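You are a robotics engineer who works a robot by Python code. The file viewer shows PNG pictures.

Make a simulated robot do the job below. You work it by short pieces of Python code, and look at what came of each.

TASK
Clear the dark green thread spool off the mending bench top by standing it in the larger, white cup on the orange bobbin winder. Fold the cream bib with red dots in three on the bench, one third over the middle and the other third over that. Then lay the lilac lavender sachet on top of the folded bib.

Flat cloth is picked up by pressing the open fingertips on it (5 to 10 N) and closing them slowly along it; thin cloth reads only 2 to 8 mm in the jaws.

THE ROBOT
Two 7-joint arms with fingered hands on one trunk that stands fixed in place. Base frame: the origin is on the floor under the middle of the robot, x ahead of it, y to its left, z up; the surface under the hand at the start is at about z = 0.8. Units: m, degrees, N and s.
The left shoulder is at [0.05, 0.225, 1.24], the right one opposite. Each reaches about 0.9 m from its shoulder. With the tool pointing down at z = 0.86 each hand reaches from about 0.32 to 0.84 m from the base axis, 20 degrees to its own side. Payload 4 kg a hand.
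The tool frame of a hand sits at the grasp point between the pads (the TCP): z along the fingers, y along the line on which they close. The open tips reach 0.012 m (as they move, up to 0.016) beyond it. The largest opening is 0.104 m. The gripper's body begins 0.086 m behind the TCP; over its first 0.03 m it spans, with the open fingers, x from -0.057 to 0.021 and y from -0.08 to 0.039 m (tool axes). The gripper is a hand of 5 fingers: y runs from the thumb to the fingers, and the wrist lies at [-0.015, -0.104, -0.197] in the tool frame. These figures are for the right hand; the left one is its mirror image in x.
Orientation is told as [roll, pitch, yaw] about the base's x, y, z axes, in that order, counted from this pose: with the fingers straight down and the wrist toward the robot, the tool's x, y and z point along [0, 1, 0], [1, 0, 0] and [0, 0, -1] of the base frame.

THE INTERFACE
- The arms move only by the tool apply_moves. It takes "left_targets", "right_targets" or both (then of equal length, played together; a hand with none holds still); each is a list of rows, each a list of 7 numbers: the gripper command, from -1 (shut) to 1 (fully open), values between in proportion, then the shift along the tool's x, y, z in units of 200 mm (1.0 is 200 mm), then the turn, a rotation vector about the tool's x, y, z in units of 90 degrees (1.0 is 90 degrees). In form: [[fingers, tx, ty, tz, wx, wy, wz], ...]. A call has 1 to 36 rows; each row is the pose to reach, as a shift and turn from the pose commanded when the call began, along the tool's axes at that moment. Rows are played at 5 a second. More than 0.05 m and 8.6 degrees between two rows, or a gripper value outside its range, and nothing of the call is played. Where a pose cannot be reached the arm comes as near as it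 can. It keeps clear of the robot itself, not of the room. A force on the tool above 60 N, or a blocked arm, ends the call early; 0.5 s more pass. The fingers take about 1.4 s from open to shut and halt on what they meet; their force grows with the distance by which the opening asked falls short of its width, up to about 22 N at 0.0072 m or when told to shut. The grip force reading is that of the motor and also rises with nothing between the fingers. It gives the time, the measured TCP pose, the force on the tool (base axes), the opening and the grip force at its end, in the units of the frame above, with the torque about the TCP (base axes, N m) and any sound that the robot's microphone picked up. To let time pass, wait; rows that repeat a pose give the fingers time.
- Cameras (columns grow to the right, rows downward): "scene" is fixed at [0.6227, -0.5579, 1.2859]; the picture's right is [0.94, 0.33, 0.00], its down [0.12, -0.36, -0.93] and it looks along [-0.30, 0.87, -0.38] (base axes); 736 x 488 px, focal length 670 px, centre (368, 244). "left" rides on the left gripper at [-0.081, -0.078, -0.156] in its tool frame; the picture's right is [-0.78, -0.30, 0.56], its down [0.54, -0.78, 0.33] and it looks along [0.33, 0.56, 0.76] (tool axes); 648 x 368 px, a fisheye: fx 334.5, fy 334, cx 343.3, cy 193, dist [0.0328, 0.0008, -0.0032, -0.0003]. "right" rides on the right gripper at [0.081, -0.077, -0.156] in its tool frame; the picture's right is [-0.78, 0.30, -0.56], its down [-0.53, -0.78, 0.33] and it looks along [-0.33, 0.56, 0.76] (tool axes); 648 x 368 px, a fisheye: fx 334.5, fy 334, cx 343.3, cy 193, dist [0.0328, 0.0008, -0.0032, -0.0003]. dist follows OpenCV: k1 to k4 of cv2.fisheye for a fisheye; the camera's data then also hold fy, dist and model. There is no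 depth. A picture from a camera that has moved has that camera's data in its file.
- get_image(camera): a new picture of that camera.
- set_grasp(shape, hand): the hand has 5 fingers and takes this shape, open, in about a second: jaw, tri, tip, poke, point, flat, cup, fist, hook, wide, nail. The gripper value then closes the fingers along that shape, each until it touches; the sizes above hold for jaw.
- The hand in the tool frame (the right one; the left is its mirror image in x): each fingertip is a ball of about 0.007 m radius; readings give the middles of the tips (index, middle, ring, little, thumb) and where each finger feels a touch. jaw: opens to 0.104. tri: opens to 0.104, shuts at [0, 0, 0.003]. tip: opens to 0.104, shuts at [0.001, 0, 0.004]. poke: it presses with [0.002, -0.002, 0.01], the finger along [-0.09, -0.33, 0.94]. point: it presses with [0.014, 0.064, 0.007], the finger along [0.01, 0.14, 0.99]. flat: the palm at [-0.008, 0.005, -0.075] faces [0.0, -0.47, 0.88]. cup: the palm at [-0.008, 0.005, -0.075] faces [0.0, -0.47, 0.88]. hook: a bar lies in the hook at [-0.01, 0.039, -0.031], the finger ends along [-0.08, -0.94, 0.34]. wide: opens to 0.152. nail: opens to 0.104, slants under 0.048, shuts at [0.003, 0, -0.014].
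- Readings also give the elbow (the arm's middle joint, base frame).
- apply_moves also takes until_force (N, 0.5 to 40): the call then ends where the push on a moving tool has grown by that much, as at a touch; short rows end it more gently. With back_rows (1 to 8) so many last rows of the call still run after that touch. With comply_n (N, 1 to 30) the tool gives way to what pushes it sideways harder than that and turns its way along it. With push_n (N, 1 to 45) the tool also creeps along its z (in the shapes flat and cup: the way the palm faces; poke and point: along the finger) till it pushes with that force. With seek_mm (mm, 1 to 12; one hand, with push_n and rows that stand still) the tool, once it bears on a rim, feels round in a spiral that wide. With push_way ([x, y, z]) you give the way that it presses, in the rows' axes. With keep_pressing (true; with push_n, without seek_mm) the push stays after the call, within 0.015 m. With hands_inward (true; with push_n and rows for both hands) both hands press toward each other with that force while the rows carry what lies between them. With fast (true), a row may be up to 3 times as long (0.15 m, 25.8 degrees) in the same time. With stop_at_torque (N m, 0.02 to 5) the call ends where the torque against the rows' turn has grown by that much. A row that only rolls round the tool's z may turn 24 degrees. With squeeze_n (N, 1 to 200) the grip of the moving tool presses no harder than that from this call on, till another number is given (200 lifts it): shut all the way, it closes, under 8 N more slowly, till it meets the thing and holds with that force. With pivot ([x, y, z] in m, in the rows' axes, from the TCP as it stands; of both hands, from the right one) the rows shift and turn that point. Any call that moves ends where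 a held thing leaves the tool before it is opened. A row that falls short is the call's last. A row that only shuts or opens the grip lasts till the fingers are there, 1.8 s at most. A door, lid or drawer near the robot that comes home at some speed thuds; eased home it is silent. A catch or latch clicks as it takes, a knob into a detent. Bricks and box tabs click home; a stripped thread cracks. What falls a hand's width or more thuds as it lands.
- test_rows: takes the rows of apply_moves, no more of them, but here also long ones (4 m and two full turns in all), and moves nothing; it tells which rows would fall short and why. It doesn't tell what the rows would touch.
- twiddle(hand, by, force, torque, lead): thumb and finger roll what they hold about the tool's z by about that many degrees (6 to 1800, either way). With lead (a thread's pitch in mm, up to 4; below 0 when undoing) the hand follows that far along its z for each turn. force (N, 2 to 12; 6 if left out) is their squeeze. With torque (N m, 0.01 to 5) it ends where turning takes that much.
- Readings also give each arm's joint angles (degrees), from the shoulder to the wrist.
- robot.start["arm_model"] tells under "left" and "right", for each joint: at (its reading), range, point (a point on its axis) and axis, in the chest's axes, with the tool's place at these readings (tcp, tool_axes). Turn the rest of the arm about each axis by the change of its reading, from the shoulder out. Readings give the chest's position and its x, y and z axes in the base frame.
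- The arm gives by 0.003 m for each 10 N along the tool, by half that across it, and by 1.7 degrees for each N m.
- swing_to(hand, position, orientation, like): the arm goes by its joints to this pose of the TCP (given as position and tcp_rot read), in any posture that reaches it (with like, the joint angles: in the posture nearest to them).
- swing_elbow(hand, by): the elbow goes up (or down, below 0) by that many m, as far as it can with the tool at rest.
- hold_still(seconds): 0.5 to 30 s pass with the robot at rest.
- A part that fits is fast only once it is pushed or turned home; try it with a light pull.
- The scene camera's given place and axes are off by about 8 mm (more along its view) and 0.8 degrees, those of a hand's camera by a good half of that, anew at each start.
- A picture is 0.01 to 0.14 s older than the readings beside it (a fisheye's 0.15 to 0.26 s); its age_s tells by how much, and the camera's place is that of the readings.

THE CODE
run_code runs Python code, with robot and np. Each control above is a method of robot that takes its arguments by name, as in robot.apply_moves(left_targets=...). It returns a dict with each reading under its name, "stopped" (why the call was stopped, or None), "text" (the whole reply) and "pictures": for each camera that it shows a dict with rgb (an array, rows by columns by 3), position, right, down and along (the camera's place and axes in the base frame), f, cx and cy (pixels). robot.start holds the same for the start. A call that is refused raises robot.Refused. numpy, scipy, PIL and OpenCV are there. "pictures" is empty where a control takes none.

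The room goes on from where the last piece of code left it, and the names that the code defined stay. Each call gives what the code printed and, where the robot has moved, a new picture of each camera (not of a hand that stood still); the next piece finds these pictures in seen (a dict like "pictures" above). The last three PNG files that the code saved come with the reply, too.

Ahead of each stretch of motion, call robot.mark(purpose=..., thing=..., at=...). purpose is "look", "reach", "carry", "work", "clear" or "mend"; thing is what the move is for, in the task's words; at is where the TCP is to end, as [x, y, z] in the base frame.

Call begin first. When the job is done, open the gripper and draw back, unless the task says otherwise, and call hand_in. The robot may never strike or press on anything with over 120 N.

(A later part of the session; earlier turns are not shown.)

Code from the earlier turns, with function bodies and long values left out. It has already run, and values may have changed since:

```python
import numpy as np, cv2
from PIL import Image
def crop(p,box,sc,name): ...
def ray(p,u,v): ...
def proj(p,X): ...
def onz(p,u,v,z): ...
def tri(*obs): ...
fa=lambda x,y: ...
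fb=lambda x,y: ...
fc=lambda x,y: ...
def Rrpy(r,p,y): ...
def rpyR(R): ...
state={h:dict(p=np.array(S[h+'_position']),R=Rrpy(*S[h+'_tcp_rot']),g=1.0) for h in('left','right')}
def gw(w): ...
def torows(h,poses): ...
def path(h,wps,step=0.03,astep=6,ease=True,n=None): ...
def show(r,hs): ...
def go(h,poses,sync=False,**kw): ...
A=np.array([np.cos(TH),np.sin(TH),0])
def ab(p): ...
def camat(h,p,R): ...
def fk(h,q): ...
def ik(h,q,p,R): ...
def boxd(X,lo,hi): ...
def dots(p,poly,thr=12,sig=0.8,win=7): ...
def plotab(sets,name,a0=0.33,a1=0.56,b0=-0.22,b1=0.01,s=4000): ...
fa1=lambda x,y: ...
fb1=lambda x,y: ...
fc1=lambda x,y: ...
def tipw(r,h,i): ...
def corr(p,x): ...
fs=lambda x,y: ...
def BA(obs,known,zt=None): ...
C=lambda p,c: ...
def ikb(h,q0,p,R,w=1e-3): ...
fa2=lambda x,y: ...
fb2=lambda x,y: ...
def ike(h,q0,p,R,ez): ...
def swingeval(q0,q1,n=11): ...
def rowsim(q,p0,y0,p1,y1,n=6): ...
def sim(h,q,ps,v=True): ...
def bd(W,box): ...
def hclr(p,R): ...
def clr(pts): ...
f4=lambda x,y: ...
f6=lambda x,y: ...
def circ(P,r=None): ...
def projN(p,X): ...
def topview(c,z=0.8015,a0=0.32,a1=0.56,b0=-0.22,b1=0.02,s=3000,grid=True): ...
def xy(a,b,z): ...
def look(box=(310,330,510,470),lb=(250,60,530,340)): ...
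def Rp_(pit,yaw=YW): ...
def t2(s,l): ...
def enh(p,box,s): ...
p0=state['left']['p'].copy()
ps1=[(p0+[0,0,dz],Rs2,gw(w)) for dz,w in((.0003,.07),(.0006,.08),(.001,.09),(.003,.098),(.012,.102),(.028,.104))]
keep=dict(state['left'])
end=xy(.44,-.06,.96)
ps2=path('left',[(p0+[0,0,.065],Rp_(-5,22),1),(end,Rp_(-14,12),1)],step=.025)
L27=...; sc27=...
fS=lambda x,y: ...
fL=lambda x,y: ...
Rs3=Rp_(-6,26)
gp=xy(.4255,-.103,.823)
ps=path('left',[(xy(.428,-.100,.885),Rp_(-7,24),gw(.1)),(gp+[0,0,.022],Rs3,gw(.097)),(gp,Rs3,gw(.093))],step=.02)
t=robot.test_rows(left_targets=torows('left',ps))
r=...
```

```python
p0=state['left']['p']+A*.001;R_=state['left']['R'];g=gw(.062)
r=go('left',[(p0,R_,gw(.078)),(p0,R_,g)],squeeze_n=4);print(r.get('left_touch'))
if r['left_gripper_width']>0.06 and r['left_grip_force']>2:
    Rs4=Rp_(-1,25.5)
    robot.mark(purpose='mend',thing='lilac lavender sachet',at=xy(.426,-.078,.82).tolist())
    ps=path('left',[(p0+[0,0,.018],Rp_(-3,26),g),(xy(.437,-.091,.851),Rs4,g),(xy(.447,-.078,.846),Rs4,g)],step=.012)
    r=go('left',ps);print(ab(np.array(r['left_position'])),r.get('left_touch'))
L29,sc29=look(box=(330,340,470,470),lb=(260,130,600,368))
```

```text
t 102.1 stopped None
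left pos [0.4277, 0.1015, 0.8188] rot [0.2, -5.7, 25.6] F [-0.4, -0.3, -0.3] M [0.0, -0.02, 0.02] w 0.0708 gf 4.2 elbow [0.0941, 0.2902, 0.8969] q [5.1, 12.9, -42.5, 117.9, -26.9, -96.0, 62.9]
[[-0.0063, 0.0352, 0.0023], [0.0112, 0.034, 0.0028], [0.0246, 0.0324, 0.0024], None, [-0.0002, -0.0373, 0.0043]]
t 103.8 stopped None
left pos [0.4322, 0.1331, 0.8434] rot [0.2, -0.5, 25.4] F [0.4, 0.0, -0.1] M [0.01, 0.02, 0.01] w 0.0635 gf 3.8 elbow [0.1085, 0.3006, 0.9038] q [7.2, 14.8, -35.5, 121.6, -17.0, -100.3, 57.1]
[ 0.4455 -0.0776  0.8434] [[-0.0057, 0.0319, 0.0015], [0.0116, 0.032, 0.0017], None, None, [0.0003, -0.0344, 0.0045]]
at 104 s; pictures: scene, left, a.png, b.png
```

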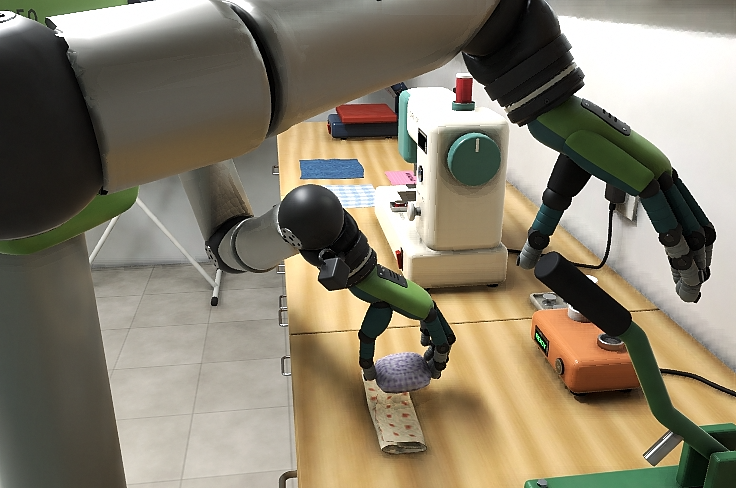

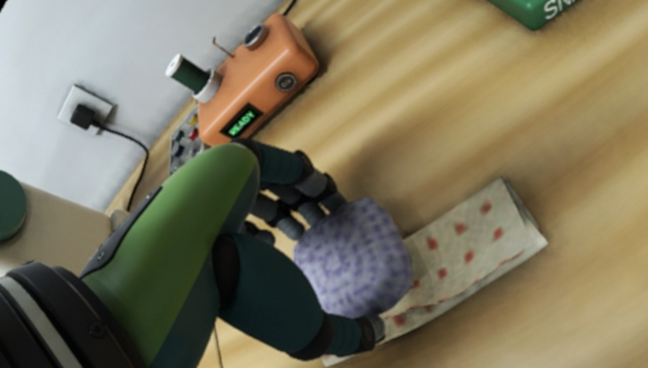

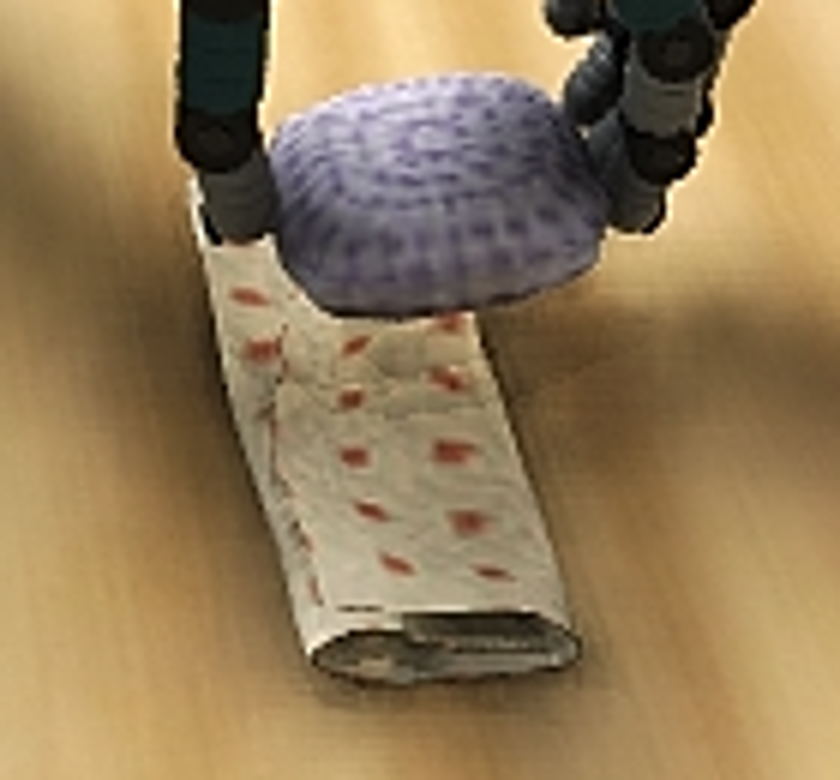

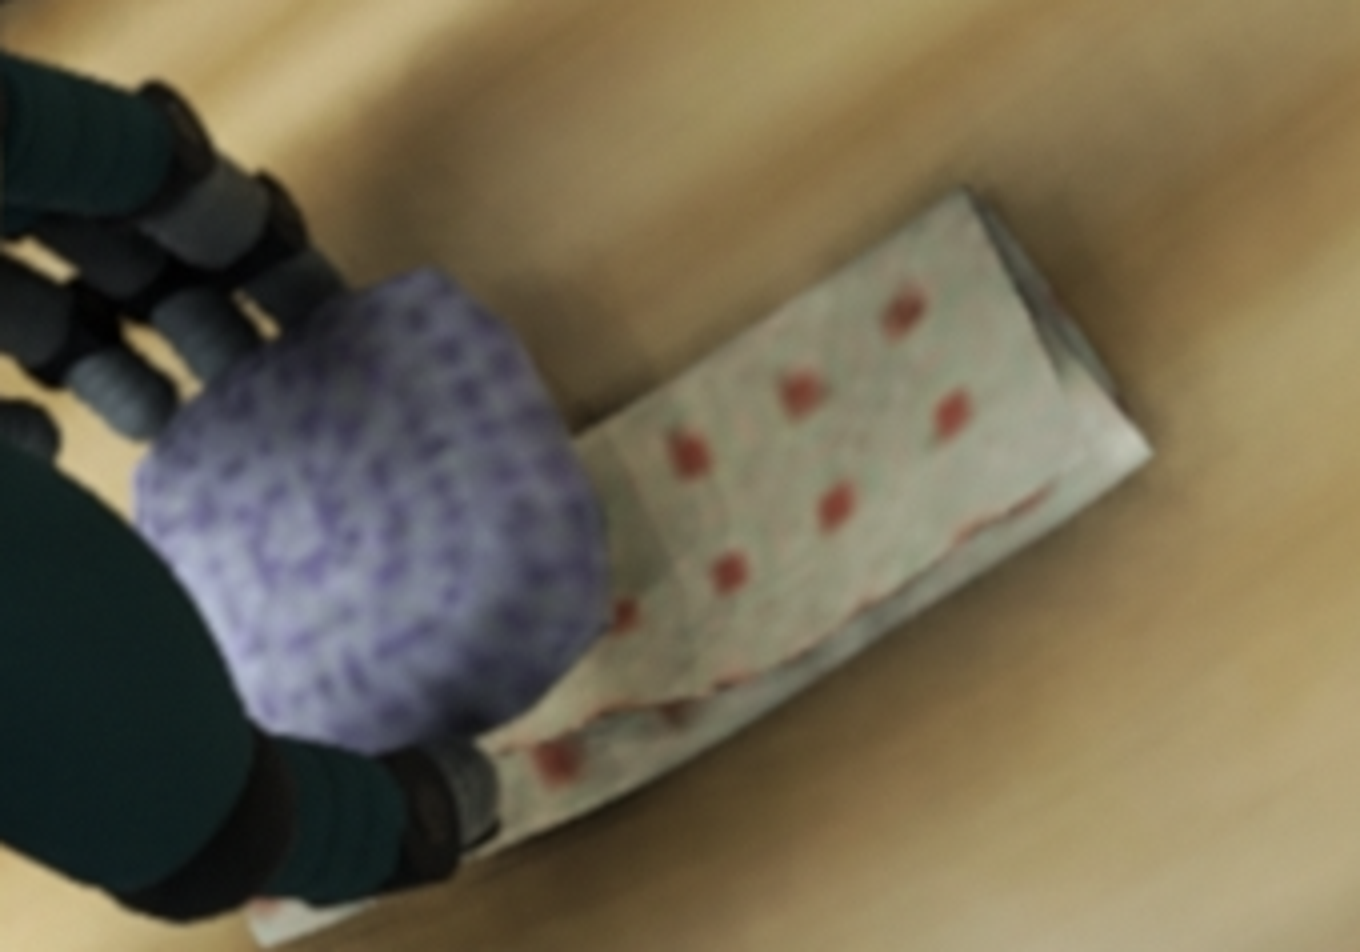

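```python
Rs5=Rp_(2,25.5)
ps=[(xy(a,b,z+.003),R,g) for a,b,z,R in((.4485,-.073,.838,Rp_(1,25.5)),(.449,-.070,.833,Rs5),(.448,-.069,.829,Rs5),(.4445,-.069,.8265,Rs5),(.4405,-.069,.8248,Rs5),(.4365,-.069,.8232,Rs5),(.4325,-.069,.8218,Rs5),(.4295,-.069,.8205,Rs5),(.428,-.069,.8195,Rs5))]
r=go('left',ps,until_force=3);print(ab(np.array(r['left_position'])),r.get('left_touch'))
L30,sc30=look(box=(330,340,470,470),lb=(260,130,600,368))
Image.fromarray(np.hstack([topview(C(L30,'left'),z=.808),topview(C(sc30,'scene'),z=.808)])).save('c.png')
```

```text
t 106.1 stopped None
left pos [0.4122, 0.1331, 0.8197] rot [0.1, 2.3, 25.5] F [-0.2, 0.1, -0.1] M [0.01, 0.01, 0.0] w 0.0621 gf 0.7 elbow [0.0864, 0.3017, 0.9022] q [3.3, 15.4, -35.1, 121.6, -16.3, -98.4, 58.2]
[ 0.4277 -0.0685  0.8197] [[-0.0057, 0.0321, 0.0006], [0.0109, 0.0324, 0.0014], None, None, [0.0, -0.0352, 0.0053]]
at 106 s; pictures: scene, left, a.png, b.png, c.png
```

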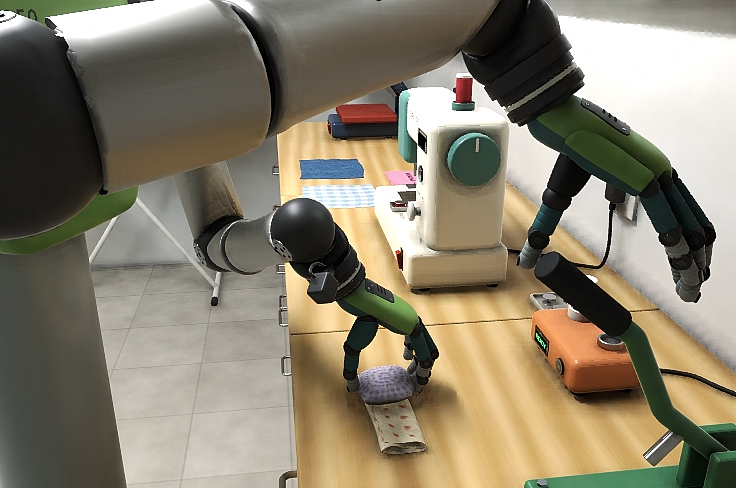

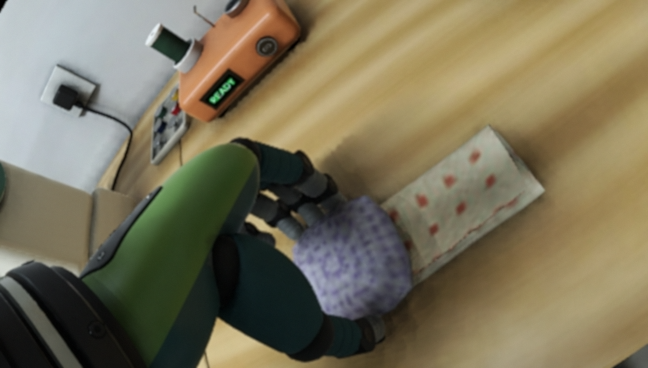

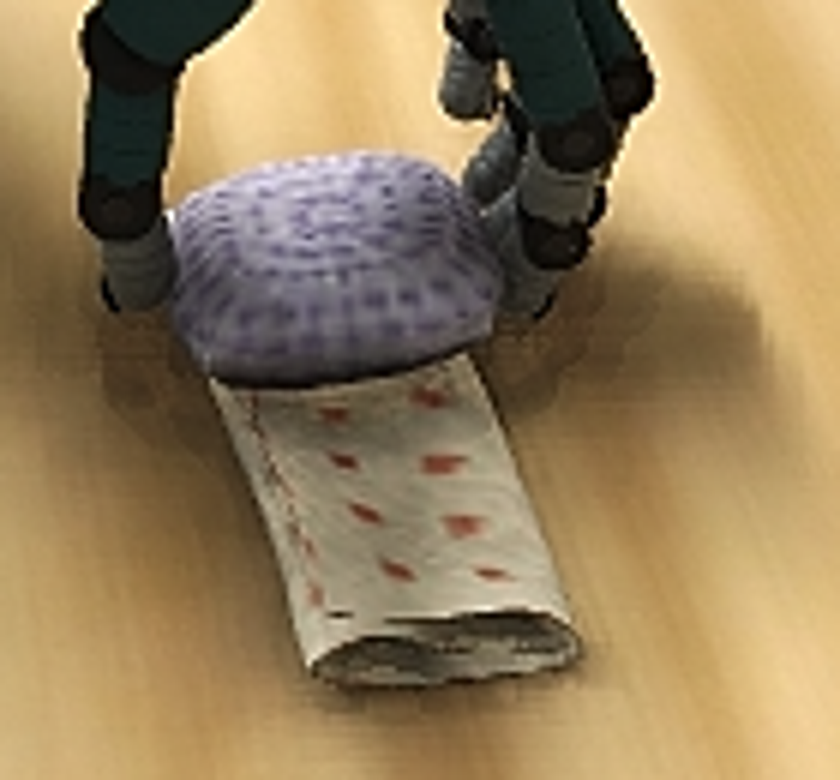

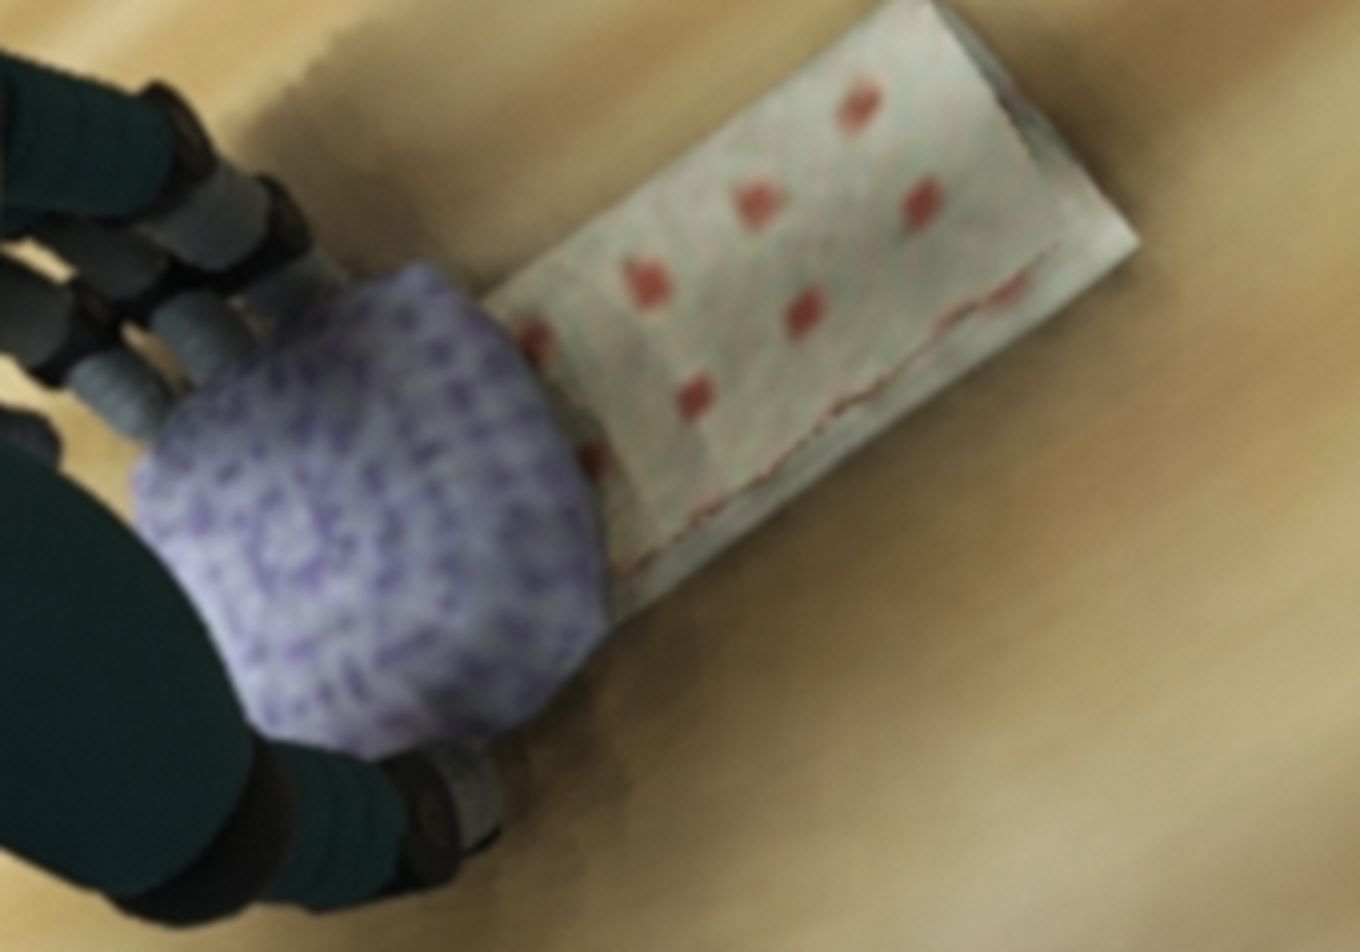

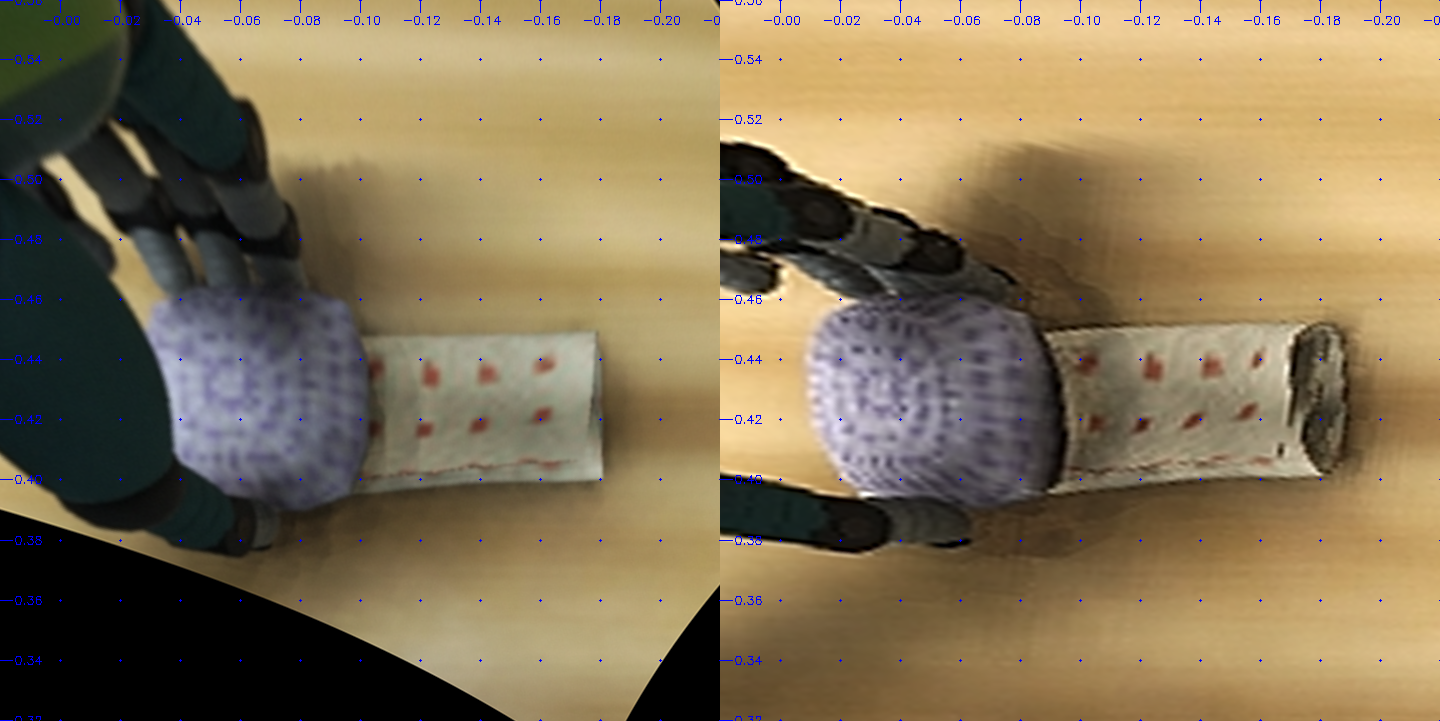

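```python
p0=state['left']['p'].copy()
ps1=[(p0+[0,0,dz],Rs5,gw(w)) for dz,w in((.0003,.07),(.0006,.08),(.001,.09),(.003,.098),(.012,.102),(.028,.104))]
keep=dict(state['left']);state['left'].update(p=ps1[-1][0],g=1.0)
end=xy(.45,-.035,.96)
ps2=path('left',[(p0+[0,0,.065],Rp_(-2,23),1),(end,Rp_(-6,18),1)],step=.025)
state['left'].update(keep)
sim('left',r['left_joint angles'],ps2)
t=robot.test_rows(left_targets=torows('left',ps1+ps2));print(t['text'])
if 'every row is in reach' in t['text']:
    robot.mark(purpose='clear',thing='lilac lavender sachet',at=end.tolist())
    r=go('left',ps1+ps2,squeeze_n=200)
    L31,sc31=look(box=(330,340,470,470),lb=(260,20,600,368))
    Image.fromarray(np.hstack([topview(C(L31,'left'),z=.809),topview(C(sc31,'scene'),z=.809)])).save('c.png')
```

```text
[ 0.428  -0.069   0.8654] [-0.  0. 24.] 1.0 [   6.   15.  -35.  127.  -17. -105.   55.] 0.0 arm 0.282 hand 0.054
[ 0.428  -0.069   0.8861] [-0. -2. 23.] 1.0 [   8.   15.  -36.  130.  -17. -106.   54.] 0.0 arm 0.279 hand 0.073
[ 0.4301 -0.0658  0.9088] [ 0. -4. 22.] 1.0 [   9.   16.  -36.  133.  -17. -108.   51.] 0.0 arm 0.274 hand 0.093
[ 0.4361 -0.0564  0.9306] [ 0. -5. 20.] 1.0 [  11.   17.  -34.  136.  -15. -110.   49.] 0.0 arm 0.265 hand 0.102
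[ 0.4438 -0.0446  0.9484] [ 0. -6. 19.] 1.0 [  12.   19.  -32.  138.  -12. -111.   47.] 0.0 arm 0.254 hand 0.111
[ 0.45  -0.035  0.96 ] [ 0. -6. 18.] 1.0 [  12.   20.  -29.  140.   -9. -112.   45.] 0.0 arm 0.246 hand 0.119
every row is in reach
left fingertips at the last pose, as now bent (base frame): [[0.454, 0.179, 0.956], [0.449, 0.195, 0.956], [0.444, 0.21, 0.959], [0.434, 0.224, 0.972], [0.379, 0.161, 0.95]]
t 110.0 stopped None
left pos [0.4177, 0.1722, 0.9585] rot [-0.1, -5.6, 17.9] F [-0.1, 0.2, 0.0] M [0.0, -0.01, -0.01] w 0.1031 gf 0.1 elbow [0.1386, 0.3297, 0.9189] q [12.2, 19.4, -28.6, 139.3, -9.2, -111.3, 44.6]
at 110 s; pictures: scene, left, a.png, b.png, c.png
```

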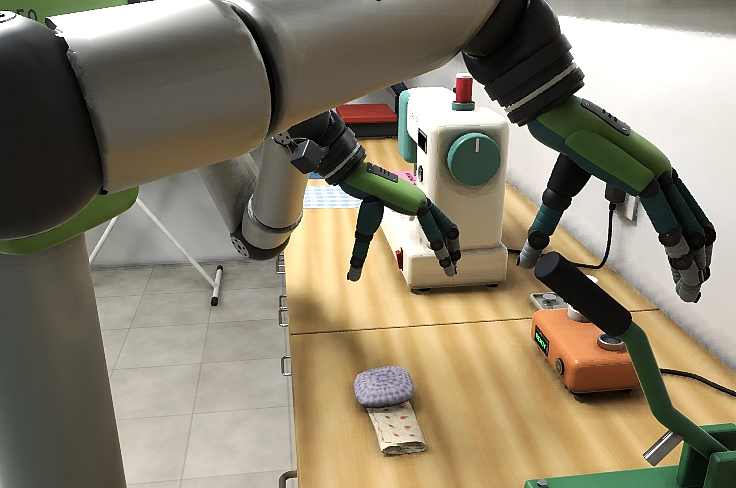

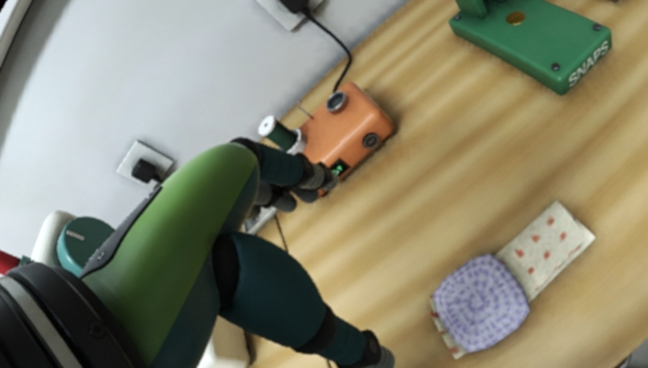

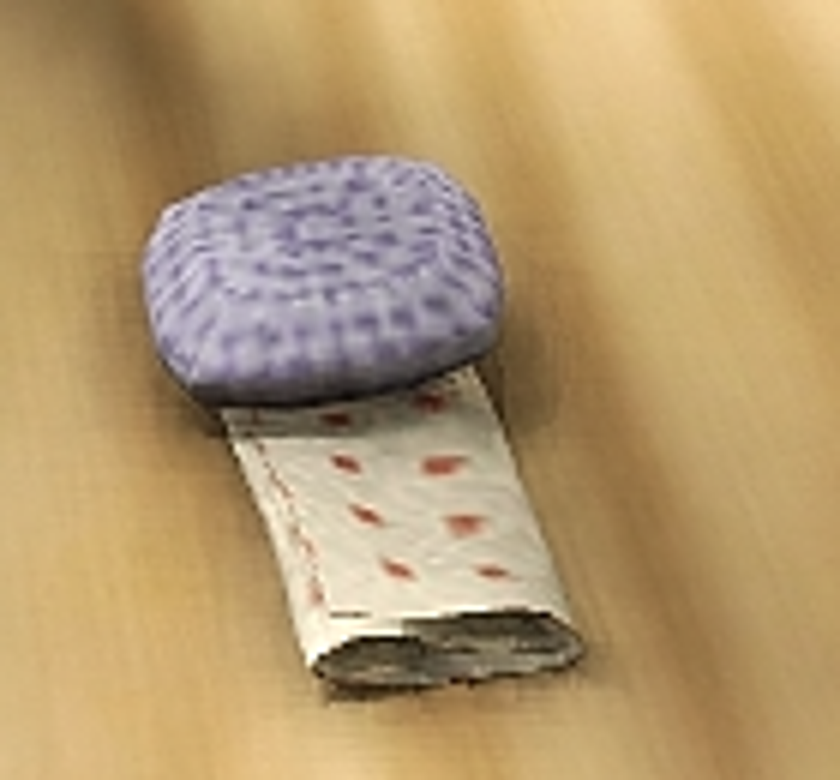

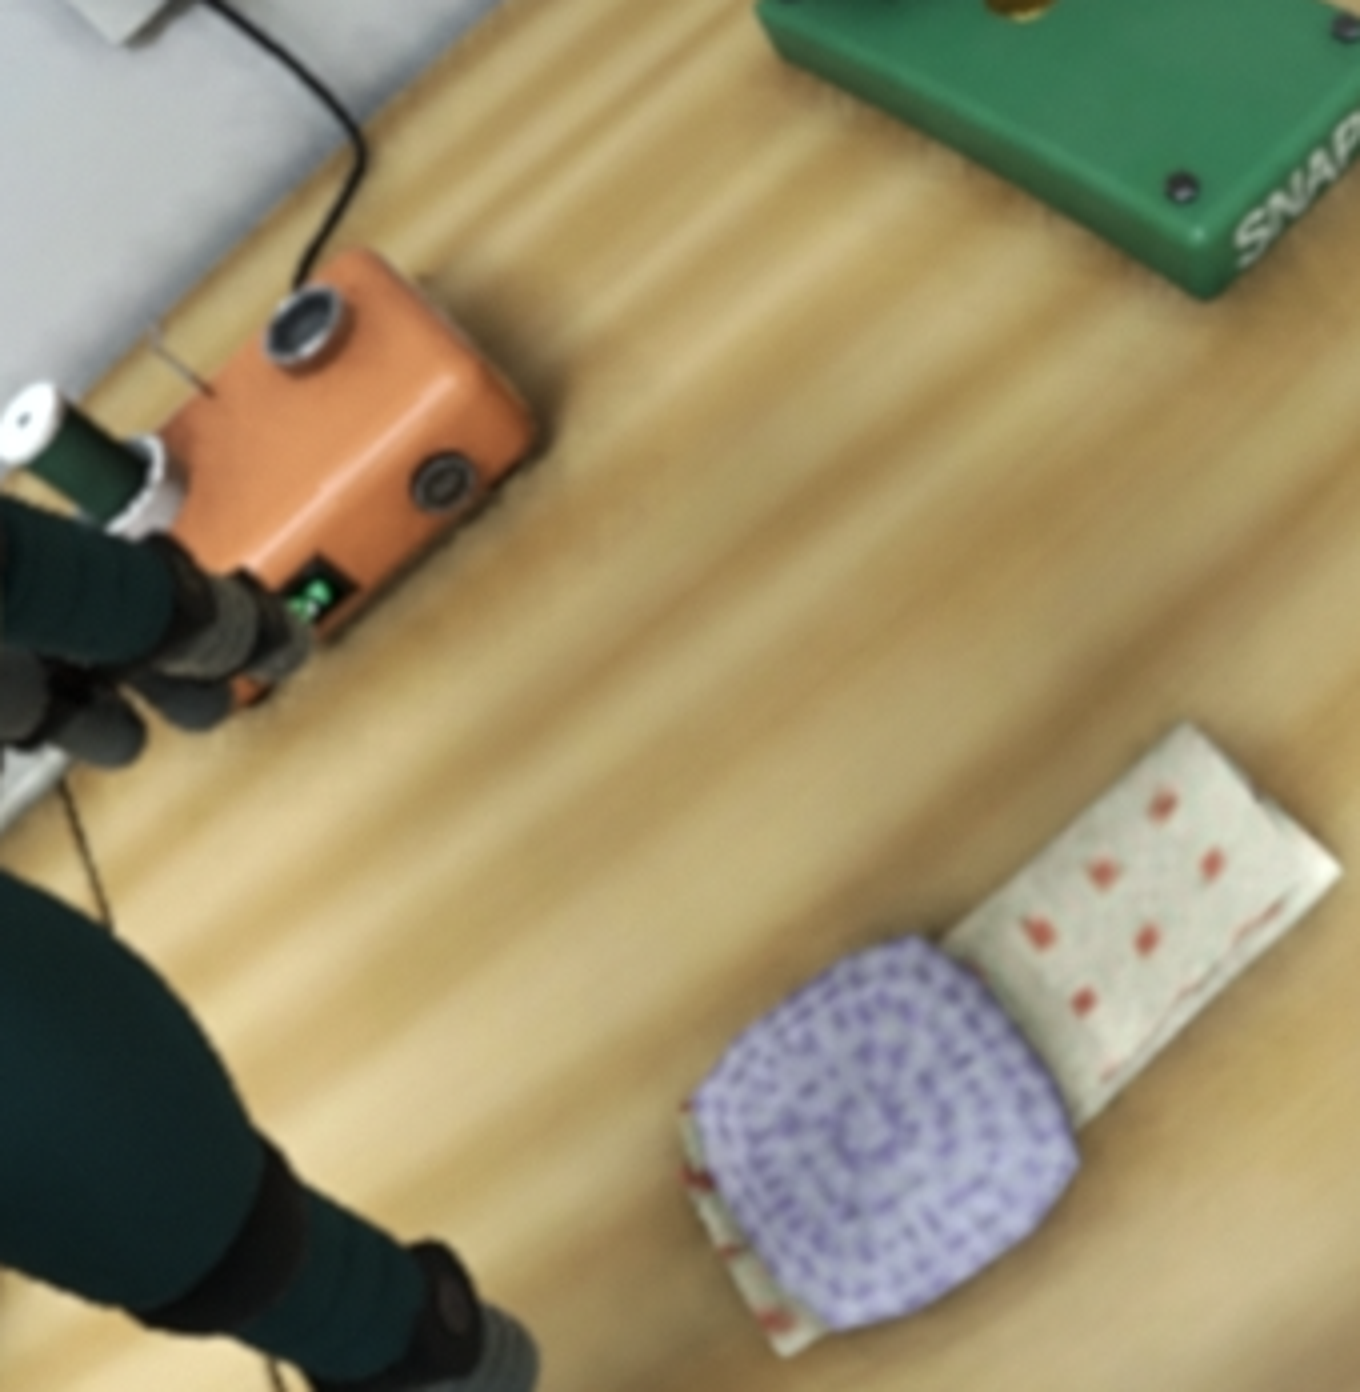

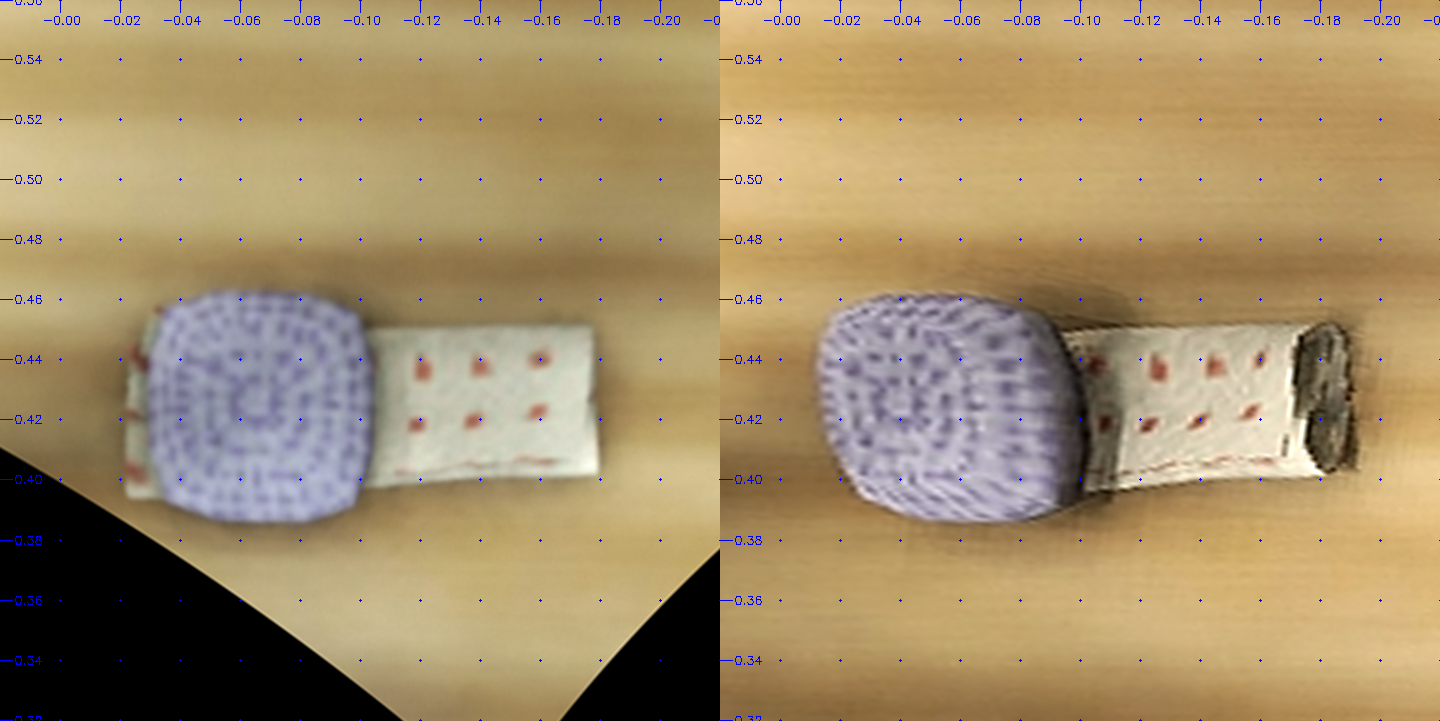

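```python
Image.fromarray(topview(C(L31,'left'),z=.806,a0=.38,a1=.47,b0=-.06,b1=0,s=10000)).save('a.png')
crop(L31,(420,280,490,365),12,'b.png')
```

```text
at 110 s; pictures: a.png, b.png
```

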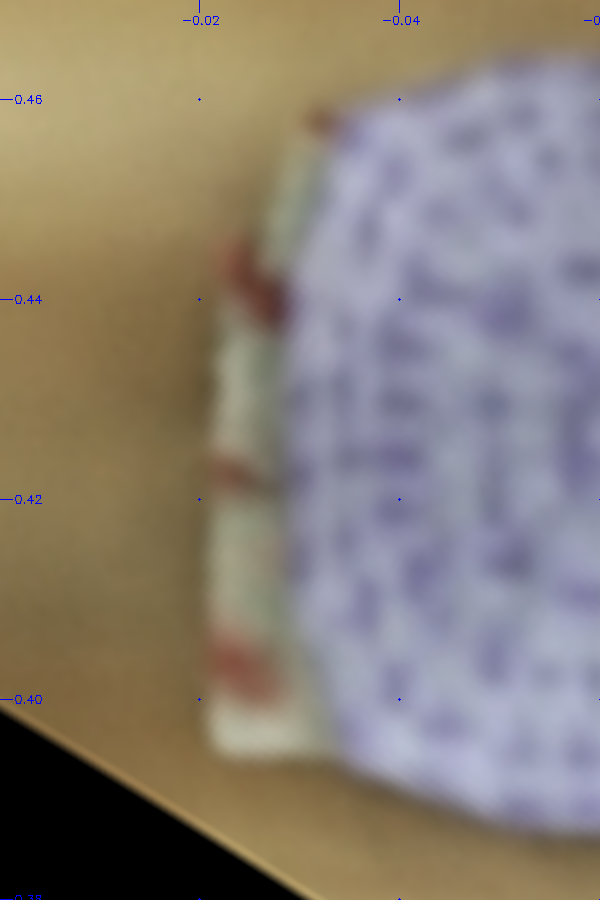

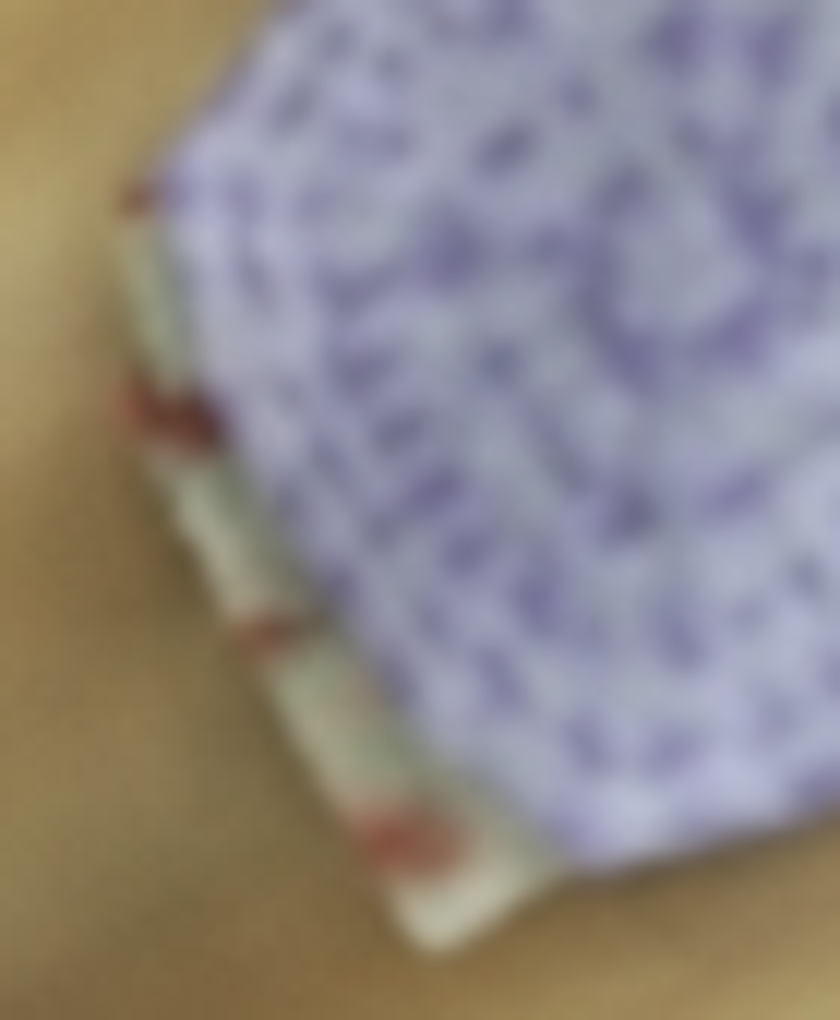

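Request:
hand_in()

```text
Handed in.
```

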